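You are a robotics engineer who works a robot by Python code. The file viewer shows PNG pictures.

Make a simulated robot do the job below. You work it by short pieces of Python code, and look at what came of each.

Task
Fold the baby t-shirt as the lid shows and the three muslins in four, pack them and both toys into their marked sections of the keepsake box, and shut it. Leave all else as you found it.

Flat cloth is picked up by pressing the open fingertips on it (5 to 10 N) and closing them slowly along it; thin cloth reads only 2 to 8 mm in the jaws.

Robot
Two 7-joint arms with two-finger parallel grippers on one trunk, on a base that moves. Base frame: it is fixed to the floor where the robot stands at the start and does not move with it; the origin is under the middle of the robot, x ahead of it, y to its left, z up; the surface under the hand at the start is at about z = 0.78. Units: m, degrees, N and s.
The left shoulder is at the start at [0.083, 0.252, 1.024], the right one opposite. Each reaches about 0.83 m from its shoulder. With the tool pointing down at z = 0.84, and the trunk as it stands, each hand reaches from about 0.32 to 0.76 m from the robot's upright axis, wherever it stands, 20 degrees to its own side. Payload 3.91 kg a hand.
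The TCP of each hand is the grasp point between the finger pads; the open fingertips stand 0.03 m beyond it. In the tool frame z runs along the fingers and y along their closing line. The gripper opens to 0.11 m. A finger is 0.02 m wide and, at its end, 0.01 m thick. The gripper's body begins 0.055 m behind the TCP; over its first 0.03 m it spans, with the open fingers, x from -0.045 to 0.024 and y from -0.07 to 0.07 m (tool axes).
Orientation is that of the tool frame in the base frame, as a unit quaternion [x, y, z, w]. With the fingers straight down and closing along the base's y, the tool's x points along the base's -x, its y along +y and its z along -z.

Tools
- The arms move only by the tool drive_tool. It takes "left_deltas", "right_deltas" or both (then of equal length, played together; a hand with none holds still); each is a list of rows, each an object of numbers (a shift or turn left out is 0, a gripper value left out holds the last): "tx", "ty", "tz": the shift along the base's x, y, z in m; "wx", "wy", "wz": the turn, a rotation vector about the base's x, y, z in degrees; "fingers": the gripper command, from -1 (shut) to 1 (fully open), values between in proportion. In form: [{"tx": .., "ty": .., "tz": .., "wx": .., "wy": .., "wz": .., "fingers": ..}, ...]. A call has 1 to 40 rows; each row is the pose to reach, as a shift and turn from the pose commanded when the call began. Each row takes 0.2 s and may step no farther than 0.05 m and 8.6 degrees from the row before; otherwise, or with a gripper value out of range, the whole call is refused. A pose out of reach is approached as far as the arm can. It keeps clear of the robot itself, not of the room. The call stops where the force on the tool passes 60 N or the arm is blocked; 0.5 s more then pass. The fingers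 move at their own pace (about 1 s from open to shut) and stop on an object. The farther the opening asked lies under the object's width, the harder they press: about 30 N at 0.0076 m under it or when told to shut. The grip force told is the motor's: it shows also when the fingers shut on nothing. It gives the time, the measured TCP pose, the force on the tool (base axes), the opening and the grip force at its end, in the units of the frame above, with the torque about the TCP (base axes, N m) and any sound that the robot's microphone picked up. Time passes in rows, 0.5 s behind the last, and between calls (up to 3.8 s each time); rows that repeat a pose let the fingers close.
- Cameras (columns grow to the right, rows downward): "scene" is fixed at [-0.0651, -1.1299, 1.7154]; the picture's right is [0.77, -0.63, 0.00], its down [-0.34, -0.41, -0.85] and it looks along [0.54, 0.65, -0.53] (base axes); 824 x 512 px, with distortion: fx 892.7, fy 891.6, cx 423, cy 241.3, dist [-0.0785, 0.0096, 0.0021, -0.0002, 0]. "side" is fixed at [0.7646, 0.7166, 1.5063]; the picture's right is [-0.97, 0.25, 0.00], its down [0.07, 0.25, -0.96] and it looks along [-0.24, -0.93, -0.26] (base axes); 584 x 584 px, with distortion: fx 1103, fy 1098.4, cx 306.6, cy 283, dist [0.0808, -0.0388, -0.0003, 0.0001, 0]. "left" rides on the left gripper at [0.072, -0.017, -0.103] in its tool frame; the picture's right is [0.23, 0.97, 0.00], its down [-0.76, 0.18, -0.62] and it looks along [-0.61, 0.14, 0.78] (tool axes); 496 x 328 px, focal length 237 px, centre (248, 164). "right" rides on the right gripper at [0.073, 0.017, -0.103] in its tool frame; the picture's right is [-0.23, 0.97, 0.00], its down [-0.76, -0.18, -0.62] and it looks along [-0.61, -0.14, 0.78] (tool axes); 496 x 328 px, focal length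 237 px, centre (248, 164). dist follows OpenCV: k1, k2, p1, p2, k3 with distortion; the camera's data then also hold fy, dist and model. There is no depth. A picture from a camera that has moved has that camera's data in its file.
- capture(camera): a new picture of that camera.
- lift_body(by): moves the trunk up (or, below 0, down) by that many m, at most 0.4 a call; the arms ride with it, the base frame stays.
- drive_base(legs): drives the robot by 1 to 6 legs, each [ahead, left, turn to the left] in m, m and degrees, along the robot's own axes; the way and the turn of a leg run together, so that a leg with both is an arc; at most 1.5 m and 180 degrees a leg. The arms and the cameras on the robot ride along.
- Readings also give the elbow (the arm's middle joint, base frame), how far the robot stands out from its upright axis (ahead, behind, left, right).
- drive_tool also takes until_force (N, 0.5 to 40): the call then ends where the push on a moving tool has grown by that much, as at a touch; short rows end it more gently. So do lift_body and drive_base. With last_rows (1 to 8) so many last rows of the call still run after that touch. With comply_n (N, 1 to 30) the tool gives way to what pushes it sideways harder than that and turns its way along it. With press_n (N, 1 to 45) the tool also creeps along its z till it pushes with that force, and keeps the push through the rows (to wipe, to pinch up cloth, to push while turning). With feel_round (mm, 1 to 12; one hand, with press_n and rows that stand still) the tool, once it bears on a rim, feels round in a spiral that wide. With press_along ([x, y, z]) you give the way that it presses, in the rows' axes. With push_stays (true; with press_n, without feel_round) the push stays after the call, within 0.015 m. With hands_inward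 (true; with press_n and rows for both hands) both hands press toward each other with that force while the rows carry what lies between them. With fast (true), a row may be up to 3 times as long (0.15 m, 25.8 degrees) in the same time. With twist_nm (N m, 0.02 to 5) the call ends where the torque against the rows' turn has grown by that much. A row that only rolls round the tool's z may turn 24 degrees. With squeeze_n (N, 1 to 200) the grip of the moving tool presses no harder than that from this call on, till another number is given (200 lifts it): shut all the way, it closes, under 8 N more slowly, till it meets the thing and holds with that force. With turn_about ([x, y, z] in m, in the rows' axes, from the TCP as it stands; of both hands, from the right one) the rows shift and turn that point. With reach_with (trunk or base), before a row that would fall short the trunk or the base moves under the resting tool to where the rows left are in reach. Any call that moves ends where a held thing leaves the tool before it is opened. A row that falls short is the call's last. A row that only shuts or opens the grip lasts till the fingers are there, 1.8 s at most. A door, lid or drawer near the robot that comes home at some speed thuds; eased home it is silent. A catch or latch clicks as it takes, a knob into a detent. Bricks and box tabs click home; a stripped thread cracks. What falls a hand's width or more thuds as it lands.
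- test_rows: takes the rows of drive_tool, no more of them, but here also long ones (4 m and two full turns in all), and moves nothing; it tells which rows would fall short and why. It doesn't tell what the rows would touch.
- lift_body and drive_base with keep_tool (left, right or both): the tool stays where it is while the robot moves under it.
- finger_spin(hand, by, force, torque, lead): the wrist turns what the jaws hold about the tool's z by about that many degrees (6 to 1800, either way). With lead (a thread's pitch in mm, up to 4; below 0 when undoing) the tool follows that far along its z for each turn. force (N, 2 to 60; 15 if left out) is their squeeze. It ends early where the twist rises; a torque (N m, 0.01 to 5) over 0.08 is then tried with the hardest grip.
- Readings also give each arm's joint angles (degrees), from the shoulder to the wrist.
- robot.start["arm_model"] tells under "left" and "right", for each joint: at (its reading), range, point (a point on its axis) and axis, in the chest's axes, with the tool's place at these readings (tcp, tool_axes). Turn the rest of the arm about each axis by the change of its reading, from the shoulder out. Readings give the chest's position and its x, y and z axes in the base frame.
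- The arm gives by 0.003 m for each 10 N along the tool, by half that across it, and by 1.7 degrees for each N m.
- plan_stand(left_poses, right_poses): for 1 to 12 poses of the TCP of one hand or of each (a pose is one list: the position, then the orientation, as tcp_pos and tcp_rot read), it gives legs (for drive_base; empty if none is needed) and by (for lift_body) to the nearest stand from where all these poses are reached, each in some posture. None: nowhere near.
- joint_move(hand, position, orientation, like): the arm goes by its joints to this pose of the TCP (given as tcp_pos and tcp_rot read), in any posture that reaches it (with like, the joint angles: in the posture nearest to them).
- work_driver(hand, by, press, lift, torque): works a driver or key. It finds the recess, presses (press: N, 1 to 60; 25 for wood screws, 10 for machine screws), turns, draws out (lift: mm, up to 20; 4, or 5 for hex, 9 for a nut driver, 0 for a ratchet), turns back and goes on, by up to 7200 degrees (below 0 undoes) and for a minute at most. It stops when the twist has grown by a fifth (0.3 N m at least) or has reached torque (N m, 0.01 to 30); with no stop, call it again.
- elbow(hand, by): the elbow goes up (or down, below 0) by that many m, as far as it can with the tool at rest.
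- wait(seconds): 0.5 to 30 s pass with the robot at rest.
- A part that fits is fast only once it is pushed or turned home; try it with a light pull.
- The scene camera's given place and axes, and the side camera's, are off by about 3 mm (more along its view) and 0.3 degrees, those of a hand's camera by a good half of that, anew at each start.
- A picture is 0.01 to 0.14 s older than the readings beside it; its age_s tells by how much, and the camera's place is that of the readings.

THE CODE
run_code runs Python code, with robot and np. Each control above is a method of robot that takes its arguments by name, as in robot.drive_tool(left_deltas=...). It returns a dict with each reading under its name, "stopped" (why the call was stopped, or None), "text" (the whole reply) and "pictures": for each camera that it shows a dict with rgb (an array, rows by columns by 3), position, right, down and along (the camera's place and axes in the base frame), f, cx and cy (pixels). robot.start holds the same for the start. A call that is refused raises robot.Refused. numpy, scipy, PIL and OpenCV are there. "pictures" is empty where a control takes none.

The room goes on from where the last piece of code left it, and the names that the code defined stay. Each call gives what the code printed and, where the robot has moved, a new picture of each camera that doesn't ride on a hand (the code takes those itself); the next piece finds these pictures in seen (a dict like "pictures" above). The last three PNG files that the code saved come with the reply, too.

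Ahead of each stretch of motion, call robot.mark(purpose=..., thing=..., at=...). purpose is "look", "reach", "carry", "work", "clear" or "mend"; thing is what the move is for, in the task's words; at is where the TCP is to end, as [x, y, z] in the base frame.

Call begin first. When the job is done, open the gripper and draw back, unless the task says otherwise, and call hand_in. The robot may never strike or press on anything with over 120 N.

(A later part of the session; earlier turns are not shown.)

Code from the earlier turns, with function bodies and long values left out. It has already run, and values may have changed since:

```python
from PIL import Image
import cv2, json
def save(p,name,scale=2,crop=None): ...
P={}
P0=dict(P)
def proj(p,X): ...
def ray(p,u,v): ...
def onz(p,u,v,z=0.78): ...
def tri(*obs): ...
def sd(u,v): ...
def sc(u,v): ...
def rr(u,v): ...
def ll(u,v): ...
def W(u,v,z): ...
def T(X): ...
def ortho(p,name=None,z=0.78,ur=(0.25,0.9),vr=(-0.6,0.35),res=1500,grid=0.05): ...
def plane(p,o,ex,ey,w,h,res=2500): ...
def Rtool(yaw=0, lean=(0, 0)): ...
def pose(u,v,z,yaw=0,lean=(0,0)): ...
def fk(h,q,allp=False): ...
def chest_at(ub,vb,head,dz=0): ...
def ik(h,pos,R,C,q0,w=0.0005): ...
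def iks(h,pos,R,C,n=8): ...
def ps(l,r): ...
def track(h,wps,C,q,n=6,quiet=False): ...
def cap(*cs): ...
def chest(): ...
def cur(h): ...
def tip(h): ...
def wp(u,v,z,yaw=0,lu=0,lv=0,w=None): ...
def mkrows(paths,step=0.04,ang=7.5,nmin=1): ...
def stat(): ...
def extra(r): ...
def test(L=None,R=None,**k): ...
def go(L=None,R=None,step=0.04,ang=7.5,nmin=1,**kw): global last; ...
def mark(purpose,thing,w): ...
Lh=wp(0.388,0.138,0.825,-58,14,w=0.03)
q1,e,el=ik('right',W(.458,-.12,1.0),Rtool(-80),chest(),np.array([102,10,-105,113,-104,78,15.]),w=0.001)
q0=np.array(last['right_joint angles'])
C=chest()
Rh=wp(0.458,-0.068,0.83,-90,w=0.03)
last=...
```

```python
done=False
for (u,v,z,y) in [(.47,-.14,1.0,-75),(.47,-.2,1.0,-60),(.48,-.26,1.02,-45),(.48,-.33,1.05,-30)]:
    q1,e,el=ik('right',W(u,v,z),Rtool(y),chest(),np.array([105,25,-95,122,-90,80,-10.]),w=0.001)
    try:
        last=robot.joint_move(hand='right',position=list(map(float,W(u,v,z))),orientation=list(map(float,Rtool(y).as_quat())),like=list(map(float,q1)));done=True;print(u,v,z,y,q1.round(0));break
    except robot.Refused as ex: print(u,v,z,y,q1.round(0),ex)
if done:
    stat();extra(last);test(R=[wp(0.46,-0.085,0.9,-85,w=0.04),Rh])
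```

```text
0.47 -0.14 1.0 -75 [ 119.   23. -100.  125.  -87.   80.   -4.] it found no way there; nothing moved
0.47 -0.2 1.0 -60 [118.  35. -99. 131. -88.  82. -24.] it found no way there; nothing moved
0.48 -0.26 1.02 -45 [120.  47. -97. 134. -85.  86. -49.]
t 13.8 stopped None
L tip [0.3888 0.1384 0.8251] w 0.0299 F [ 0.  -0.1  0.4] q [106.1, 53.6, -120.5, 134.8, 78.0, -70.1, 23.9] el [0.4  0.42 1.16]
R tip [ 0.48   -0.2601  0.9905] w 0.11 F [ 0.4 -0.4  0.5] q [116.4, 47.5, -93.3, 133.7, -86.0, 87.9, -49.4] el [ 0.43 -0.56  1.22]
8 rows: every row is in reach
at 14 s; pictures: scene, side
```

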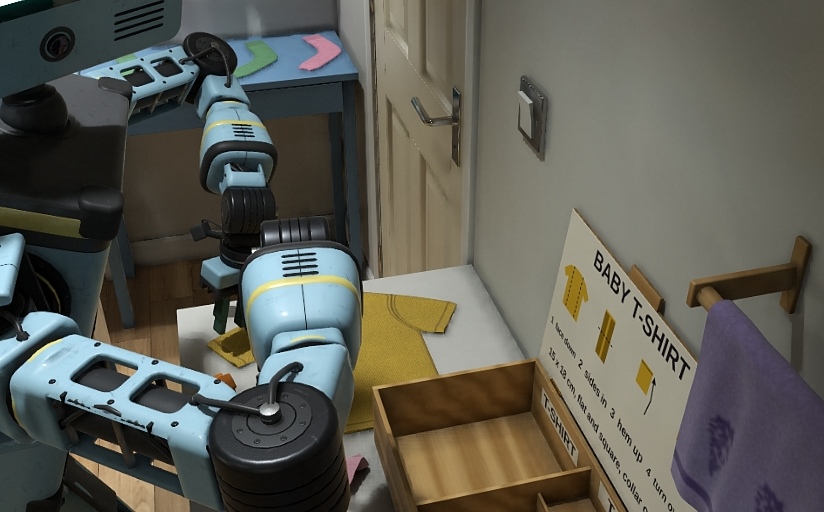

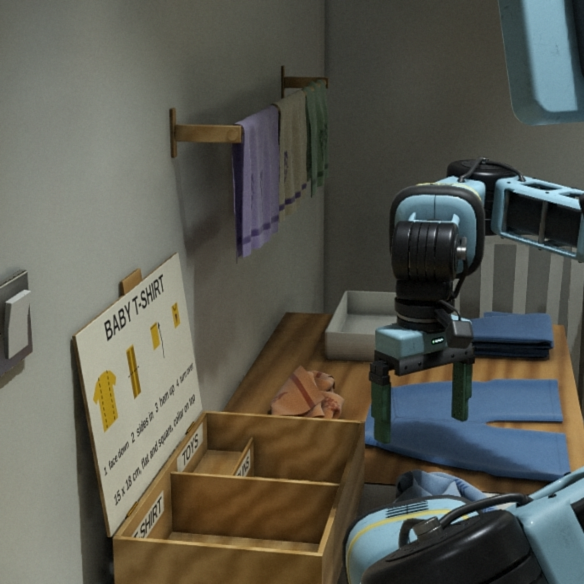

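```python
cap('right');Pm=P['right'];save(Pm,'m.png',2)
go(R=[wp(0.46,-0.085,0.9,-85,w=0.04),Rh])
cap('right');save(P['right'],'r.png',2);ortho(P['right'],'o1.png',z=0.783,ur=(0.33,0.6),vr=(-0.2,0.05),res=3000,grid=0.02)
```

```text
t 15.9 stopped None
L tip [0.3889 0.1383 0.825 ] w 0.0299 F [-0.  -0.1  0. ] q [105.9, 53.5, -120.6, 134.6, 78.0, -70.0, 23.8] el [0.4  0.42 1.16]
R tip [ 0.4582 -0.0676  0.8296] w 0.0304 F [ 0.1 -0.4  0.2] q [98.0, 9.3, -104.9, 110.8, -107.3, 78.9, 14.8] el [ 0.51 -0.37  1.12]
  >> right joints allow a turn about the tool's z of: [180.0, -190.0]
at 16 s; pictures: scene, side, m.png, r.png, o1.png
```

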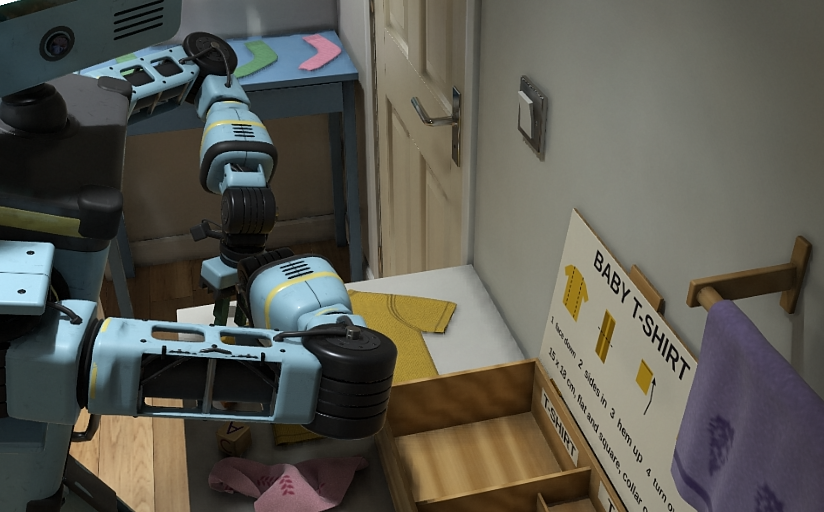

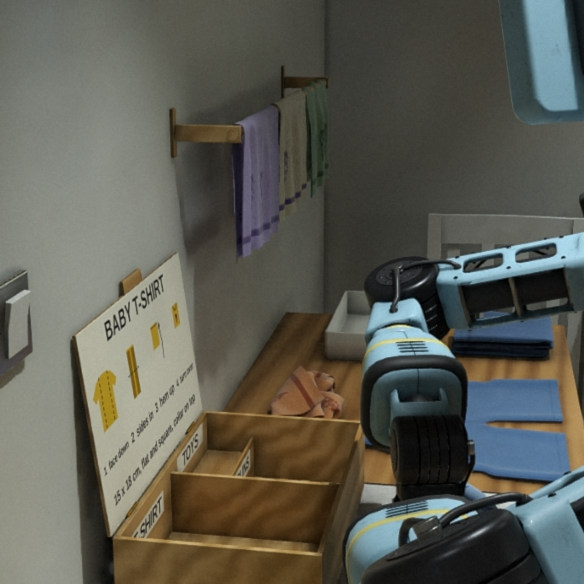

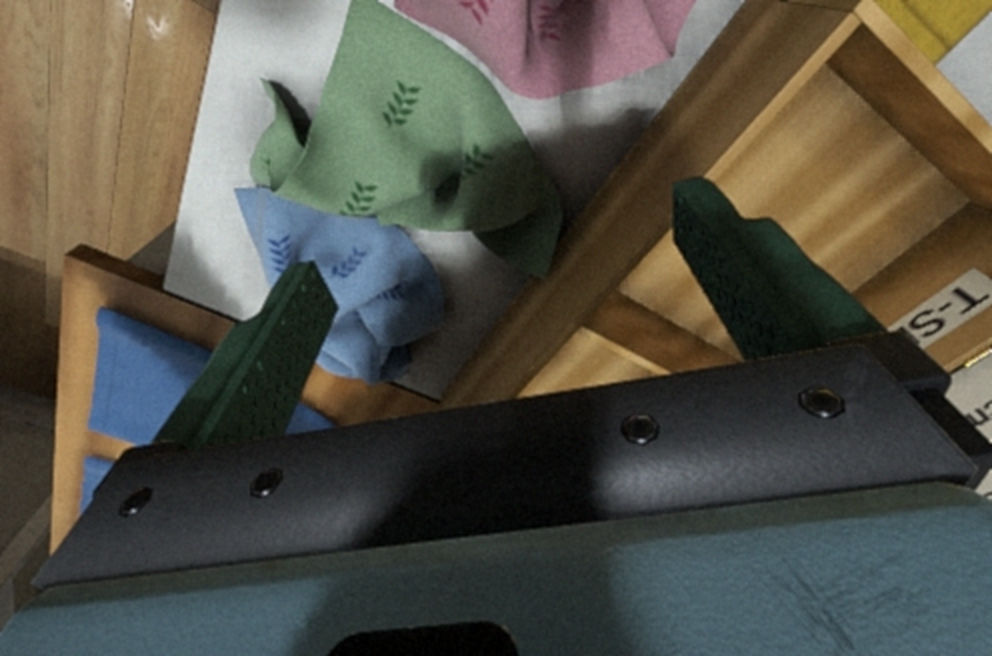

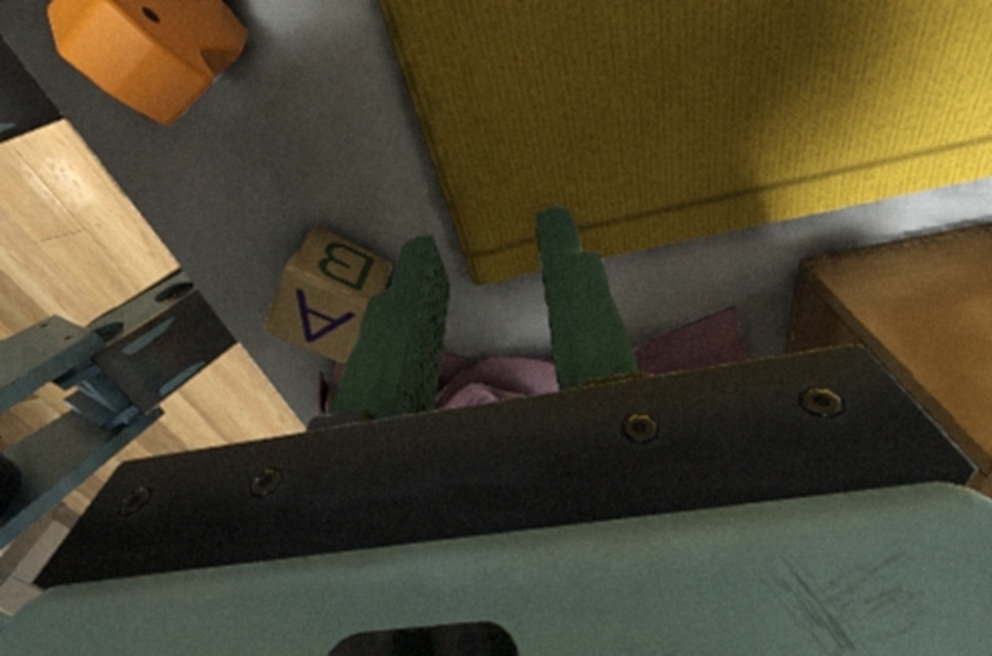

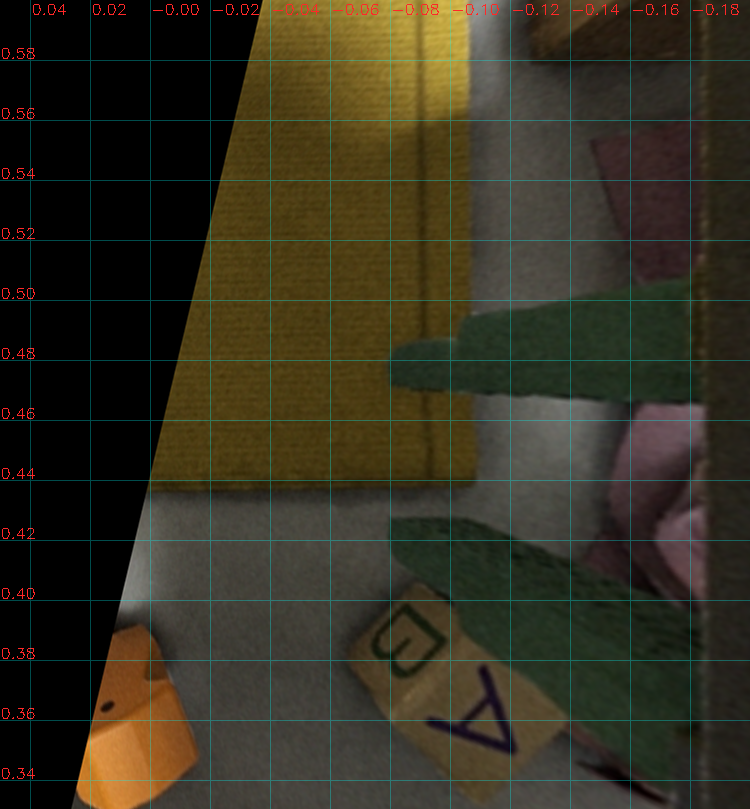

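```python
Lg=wp(0.380,0.139,0.788,-55.5,w=0.026);Rg=wp(0.4565,-0.072,0.788,-90,w=0.026)
go(L=[dict(Lg,n=3)],R=[dict(Rg,n=3)])
def hold(h,n=1,w=None,d=(0,0,0)):
    p,R=cur(h);return dict(p=p+R.apply([0,0,.03])+W(*d),R=R,w=w,n=n)
go(L=[hold('L',5)],R=[hold('R',5)],press_n=7)
cap('left','right');save(P['left'],'l.png',2);save(P['right'],'r.png',2)
```

```text
t 16.9 stopped None
L tip [0.3797 0.1388 0.7874] w 0.0271 F [ 0.3 -0.1  0. ] q [97.4, 54.8, -124.6, 140.8, 48.3, -69.5, 41.0] el [0.39 0.42 1.13]
R tip [ 0.4568 -0.0725  0.788 ] w 0.0273 F [ 0.5 -0.3  0.4] q [94.9, 9.0, -109.3, 108.0, -112.1, 75.1, 14.6] el [ 0.5  -0.36  1.1 ]
  >> left joints allow a turn about the tool's z of: [220.0, -140.0]
  >> right joints allow a turn about the tool's z of: [190.0, -190.0]
t 18.6 stopped None
L tip [0.3789 0.1378 0.7832] w 0.0242 F [0.2 0.8 8.6] q [96.7, 54.5, -124.7, 140.2, 47.7, -69.2, 41.0] el [0.39 0.42 1.13]
R tip [ 0.4568 -0.0725  0.7827] w 0.0253 F [ 0.4 -1.7  7.7] q [94.3, 8.7, -109.7, 107.5, -112.9, 74.9, 14.7] el [ 0.5  -0.36  1.1 ]
  >> left_mean force: [0.74, 0.61, 5.14]
  >> right_mean force: [-0.15, -1.17, 5.0]
  >> left joints allow a turn about the tool's z of: [220.0, -140.0]
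  >> right joints allow a turn about the tool's z of: [190.0, -190.0]
at 19 s; pictures: scene, side, l.png, r.png
```

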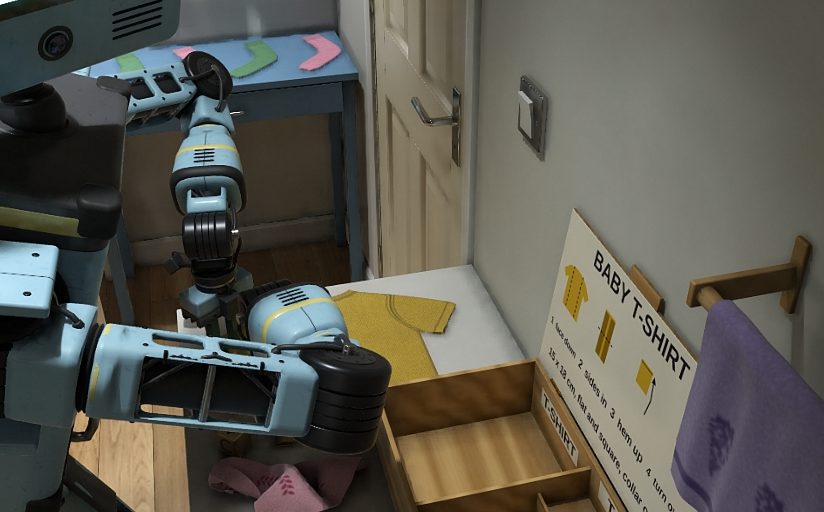

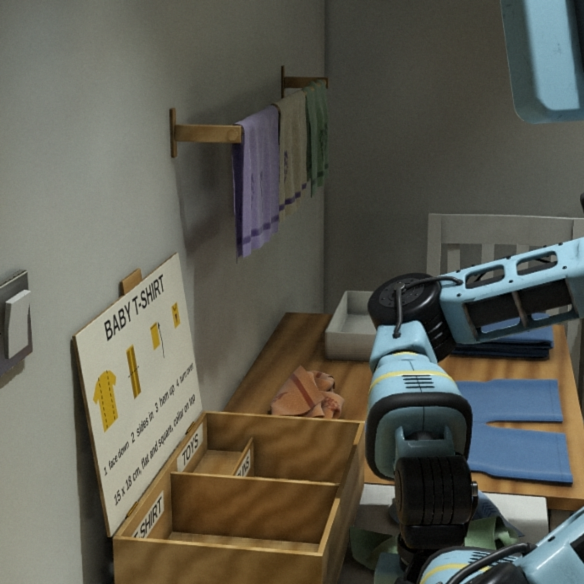

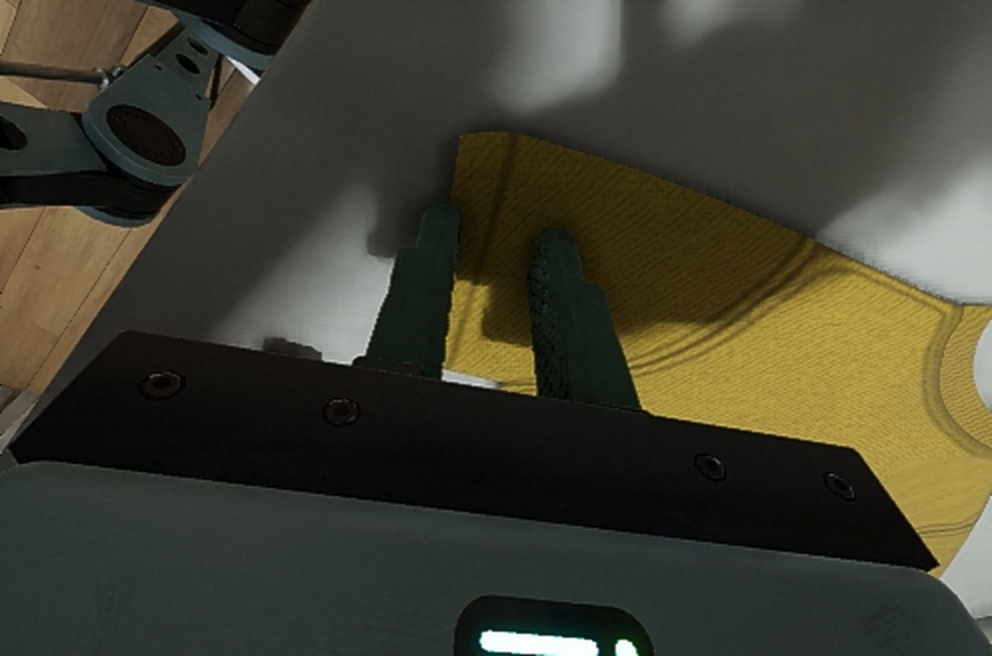

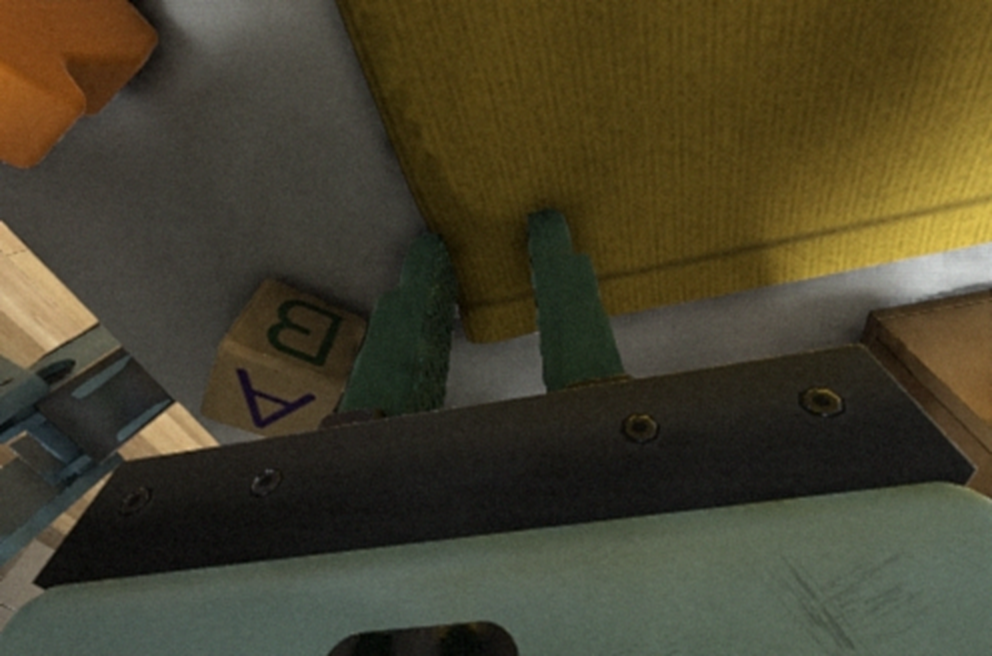

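```python
mark('work','baby t-shirt',wp(0.389,0.145,0.783,-55.5))
go(L=[hold('L',6,0,(0.823*.010,0.568*.010,0)),hold('L',2,0,(0.823*.010,0.568*.010,0))],R=[hold('R',6,0,(.010,0,0)),hold('R',2,0,(.010,0,0))],press_n=7)
cap('left','right');save(P['left'],'l.png',2);save(P['right'],'r.png',2)
print(last['left_finger_force'],last['right_finger_force'])
```

```text
t 20.4 stopped None
L tip [0.3875 0.1437 0.7839] w 0.0037 F [-1.1 -0.8  4.2] q [97.6, 55.7, -124.4, 139.2, 49.0, -68.1, 38.4] el [0.39 0.43 1.13]
R tip [ 0.4654 -0.072   0.7827] w 0.0037 F [-2.2 -0.5  8.3] q [94.5, 9.0, -109.3, 106.0, -111.9, 74.3, 12.4] el [ 0.5  -0.36  1.1 ]
  >> left_mean force: [-2.08, -0.06, 7.17]
  >> right_mean force: [-1.59, 0.73, 6.24]
  >> left joints allow a turn about the tool's z of: [220.0, -150.0]
  >> right joints allow a turn about the tool's z of: [200.0, -190.0]
29.9 30.1
at 20 s; pictures: scene, side, l.png, r.png
```

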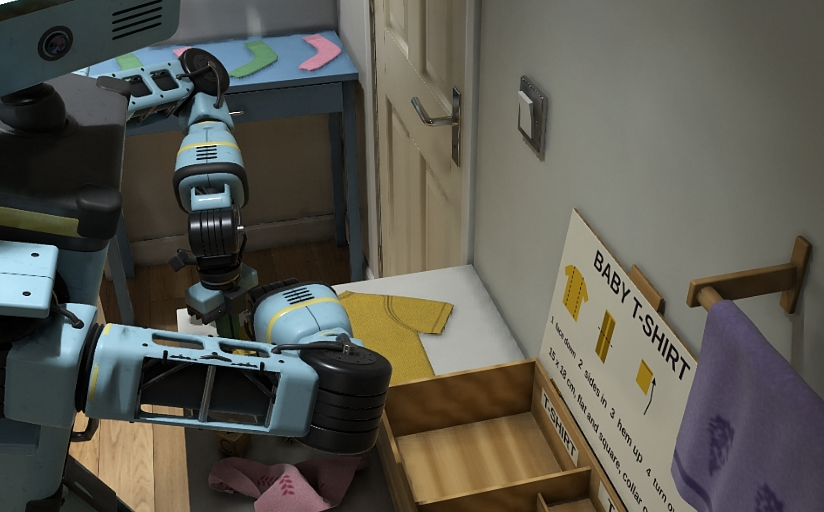

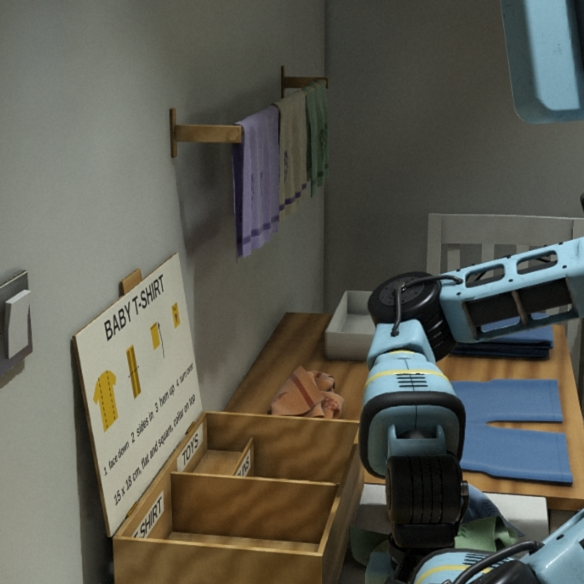

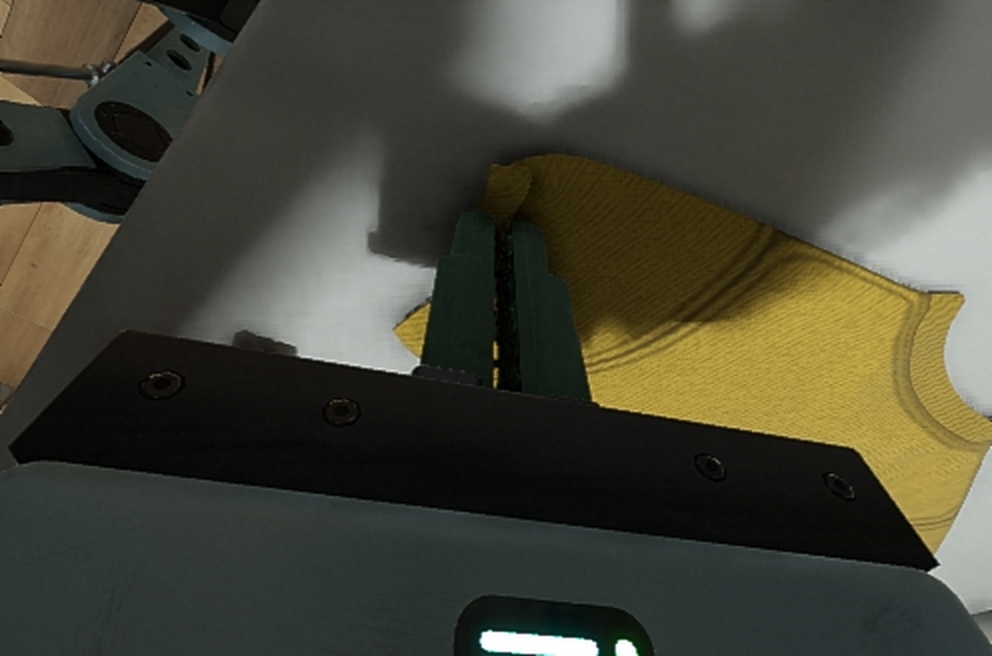

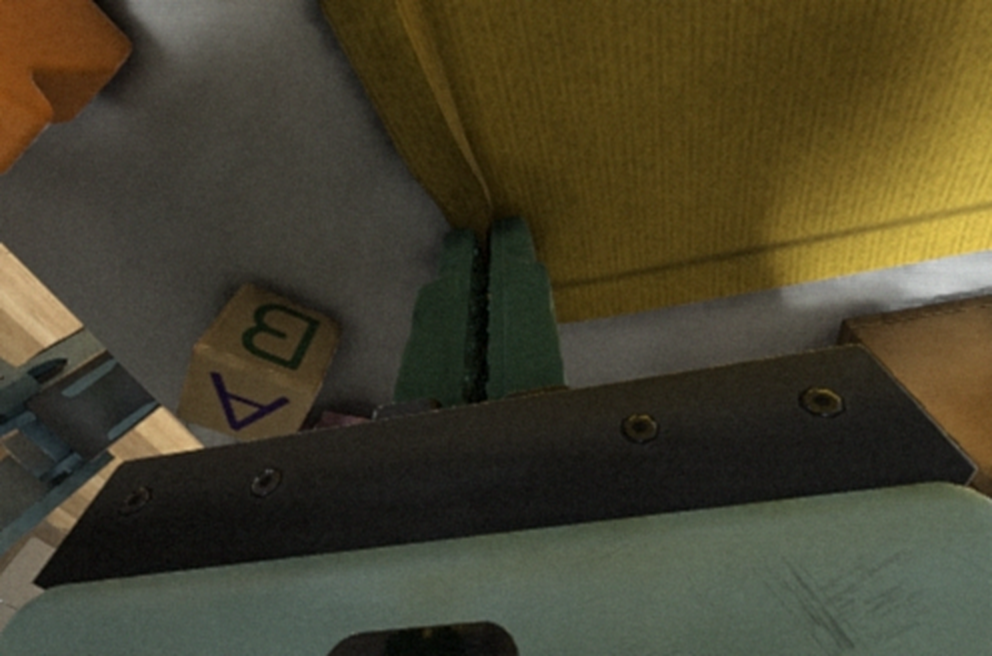

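```python
a=ortho(P0['scene'],ur=(0.55,0.85),vr=(-0.12,0.3),res=2000,grid=0.02);b=ortho(seen['scene'],ur=(0.55,0.85),vr=(-0.12,0.3),res=2000,grid=0.02)
Image.fromarray(np.hstack([a,b])).save('o1.png')
a=ortho(P['left'],z=.783,ur=(0.32,0.65),vr=(-0.12,0.3),res=2000,grid=0.02);b=ortho(P['right'],z=.783,ur=(0.32,0.65),vr=(-0.2,0.22),res=2000,grid=0.02)
Image.fromarray(np.hstack([a,b])).save('o2.png')
```

```text
at 20 s; pictures: o1.png, o2.png
```

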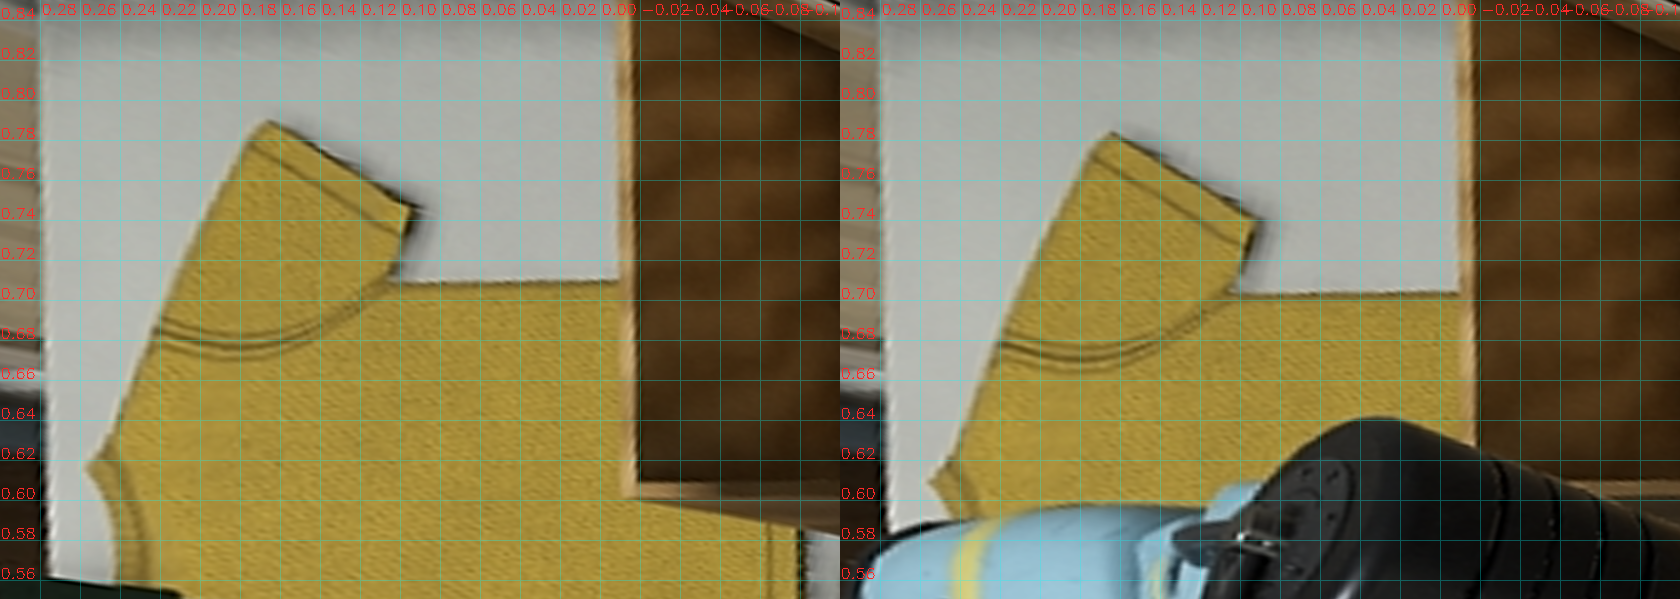

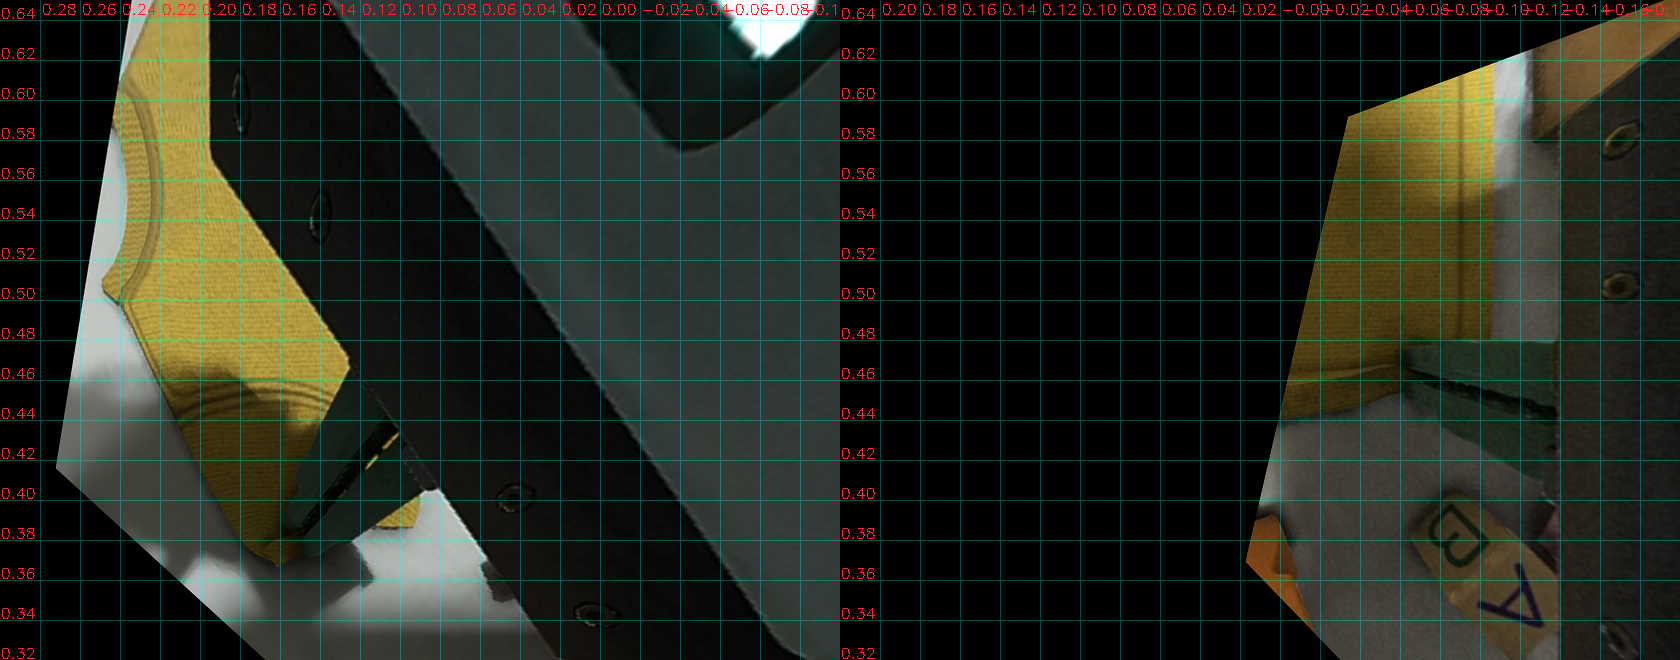

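```python
stat()
def arc(p0,p1,h,yaw0,yaw1,lean1,n=10,lean0=(0,0)):
    out=[];p0=np.array(p0);p1=np.array(p1)
    for t in np.arange(1,n+1)/n:
        s=(1-np.cos(np.pi*t))/2;p=p0+s*(p1-p0);p[2]=p0[2]+t*(p1[2]-p0[2])+h*np.sin(np.pi*t)
        l=np.array(lean0)+t*(np.array(lean1)-np.array(lean0))
        out.append(wp(*p,yaw0+t*(yaw1-yaw0),*l))
    return out
La=arc(tip('L'),(0.577,0.144,0.803),0.075,-55.5,-124.5,(30,-18),n=14)
Ra=arc(tip('R'),(0.519,-0.072,0.801),0.022,-90,-90,(35,7),n=14)
test(L=La,R=Ra,ang=8.3)
```

```text
t 20.4 stopped None
L tip [0.3875 0.1437 0.7839] w 0.0037 F [-1.1 -0.8  4.2] q [97.6, 55.7, -124.4, 139.2, 49.0, -68.1, 38.4] el [0.39 0.43 1.13]
R tip [ 0.4654 -0.072   0.7827] w 0.0037 F [-2.2 -0.5  8.3] q [94.5, 9.0, -109.3, 106.0, -111.9, 74.3, 12.4] el [ 0.5  -0.36  1.1 ]
14 rows: every row is in reach
at 20 s; pictures: scene, side
```

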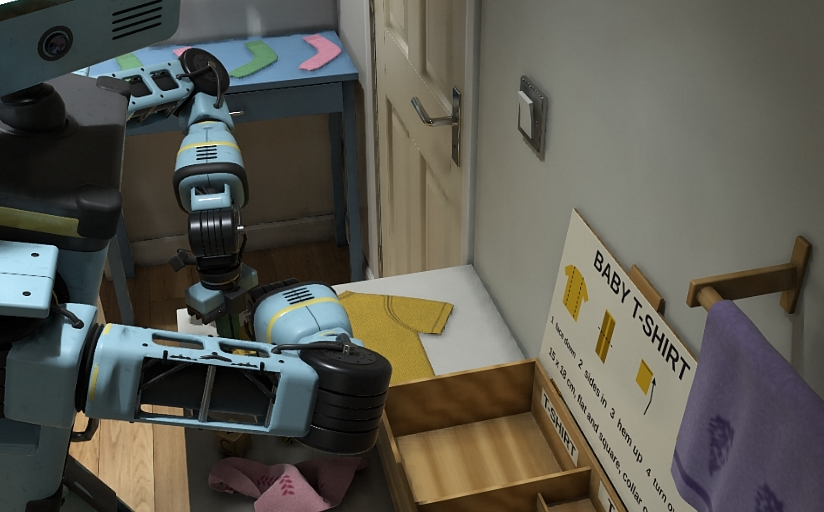

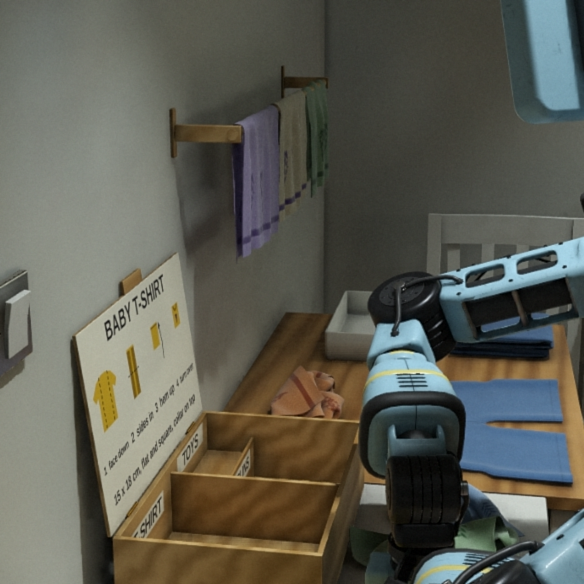

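```python
La=arc(tip('L'),(0.577,0.144,0.803),0.075,-55.5,-124.5,(30,-4),n=14)
Ra=arc(tip('R'),(0.519,-0.072,0.801),0.022,-90,-90,(33,5),n=14)
mark('work','baby t-shirt',La[-1])
go(L=La,R=Ra,ang=8.3)
def look(ur=(0.35,0.8),vr=(-0.15,0.3),z=0.785,res=2000,cams=('left','right'),raw=True):
    cap(*cams)
    if raw: Image.fromarray(np.hstack([cv2.resize(P[c]['rgb'],(900,595),interpolation=cv2.INTER_CUBIC) for c in cams if c in('left','right')])).save('raw.png')
    Image.fromarray(np.hstack([ortho(P[c],z=z,ur=ur,vr=vr,res=res,grid=0.02) for c in cams])).save('ort.png')
look()
```

```text
t 23.7 stopped None
L tip [0.5773 0.1444 0.8003] w 0.0035 F [-0.2 -0.2  0.1] q [101.0, 30.3, -112.8, 75.6, 107.4, -85.6, -82.4] el [0.48 0.31 1.14]
R tip [ 0.5193 -0.0725  0.7981] w 0.0035 F [-0.2 -1.1  2.3] q [90.1, -0.5, -99.3, 61.6, -76.1, 92.6, -28.0] el [ 0.49 -0.31  1.08]
  >> left joints allow a turn about the tool's z of: [90.0, -260.0]
  >> right joints allow a turn about the tool's z of: [220.0, -140.0]
at 24 s; pictures: scene, side, raw.png, ort.png
```

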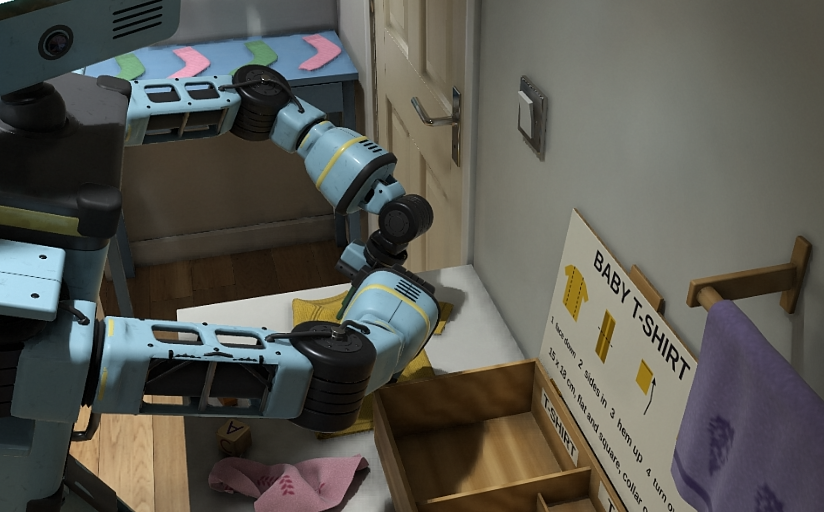

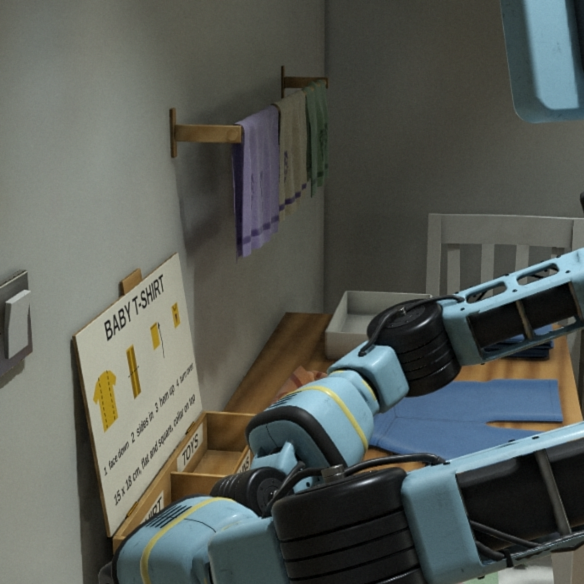

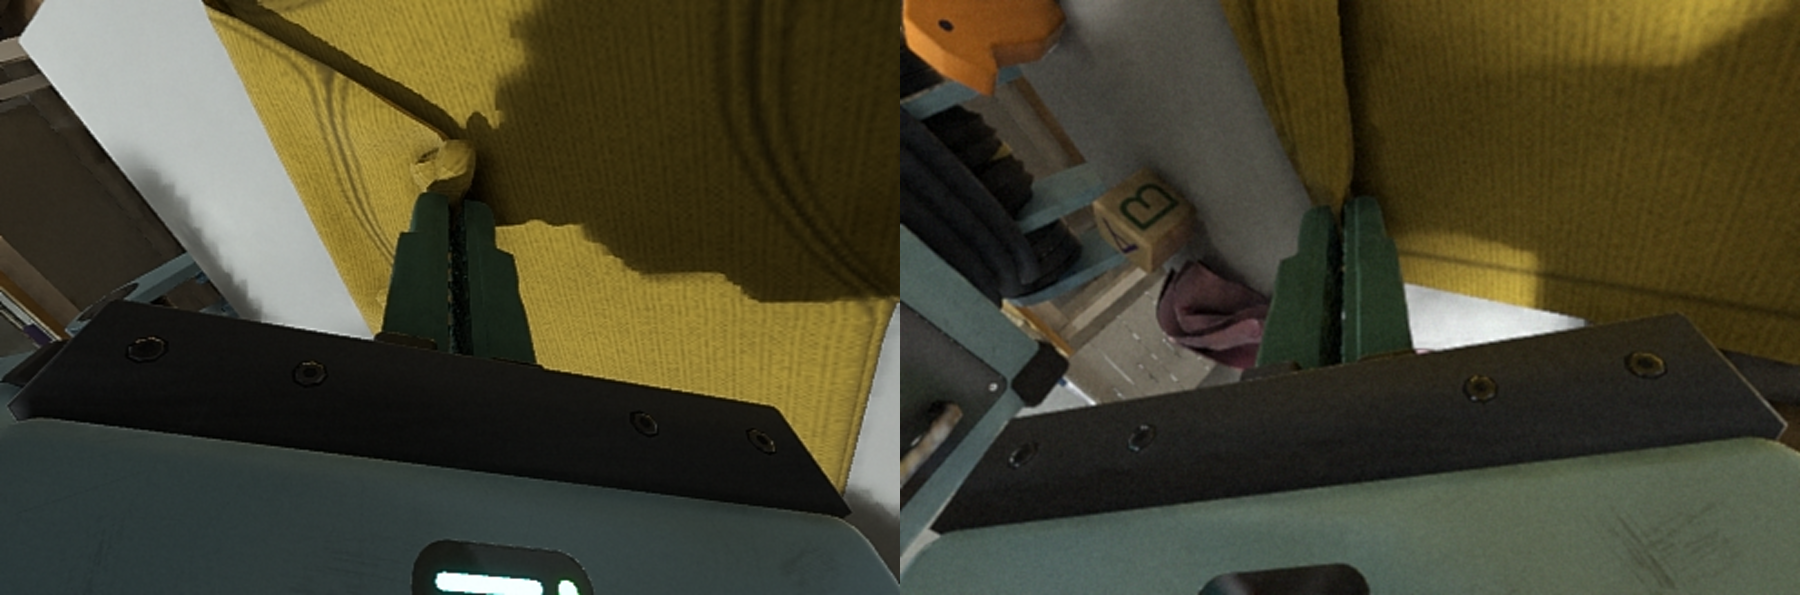

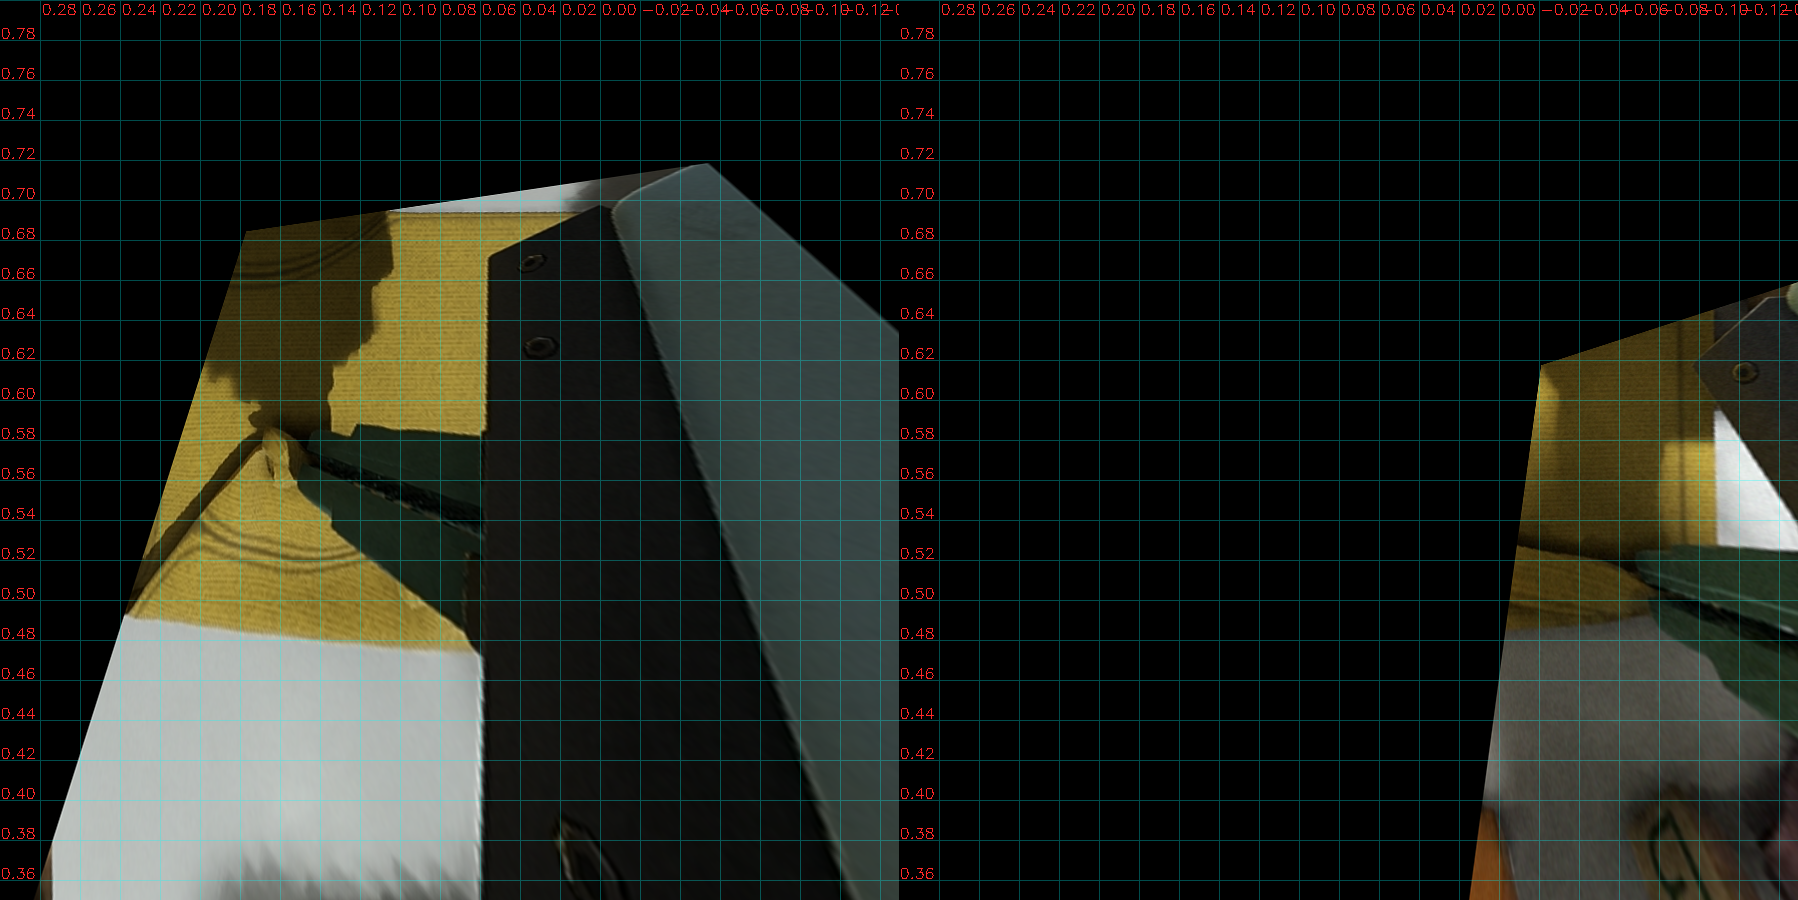

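```python
mark('work','baby t-shirt',wp(0.586,0.144,0.80,-112,32,-4))
go(L=[dict(wp(0.586,0.144,0.800,-112,32,-4),n=2),dict(wp(0.588,0.144,0.802,-112,32,-4,w=0.024),n=3)],
   R=[dict(wp(0.526,-0.072,0.799,-90,33,5),n=2),dict(wp(0.528,-0.072,0.801,-90,33,5,w=0.024),n=3)])
Lw=wp(0.66,0.14,0.875,-112,10,0,w=0.026);Rw=wp(0.60,-0.062,0.875,-90,12,4,w=0.026)
mark('clear','baby t-shirt',Lw)
go(L=[dict(wp(0.615,0.144,0.82,-112,30,-4),n=2),Lw],R=[dict(wp(0.555,-0.070,0.82,-90,30,5),n=2),Rw])
look()
```

```text
t 30.2 stopped None
L tip [0.588  0.1438 0.8017] w 0.0242 F [-0.2  0.  -0.3] q [100.2, 27.4, -112.6, 69.0, 109.7, -88.8, -73.8] el [0.49 0.29 1.13]
R tip [ 0.5289 -0.0724  0.8014] w 0.0242 F [-0.4 -1.4  2.5] q [90.6, -1.1, -99.2, 59.8, -76.2, 93.1, -28.9] el [ 0.49 -0.3   1.08]
  >> left joints allow a turn about the tool's z of: [100.0, -250.0]
  >> right joints allow a turn about the tool's z of: [220.0, -140.0]
t 32.0 stopped None
L tip [0.6595 0.1403 0.8758] w 0.0273 F [ 0.2 -0.2 -0.1] q [112.0, 34.1, -111.5, 81.2, 102.2, -77.5, -67.7] el [0.48 0.33 1.19]
R tip [ 0.5999 -0.061   0.8751] w 0.0273 F [-0.1 -0.4  0.9] q [102.4, 1.4, -97.9, 70.3, -84.8, 87.8, -21.5] el [ 0.51 -0.32  1.15]
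  >> left joints allow a turn about the tool's z of: [100.0, -250.0]
  >> right joints allow a turn about the tool's z of: [190.0, -150.0]
at 32 s; pictures: scene, side, raw.png, ort.png
```

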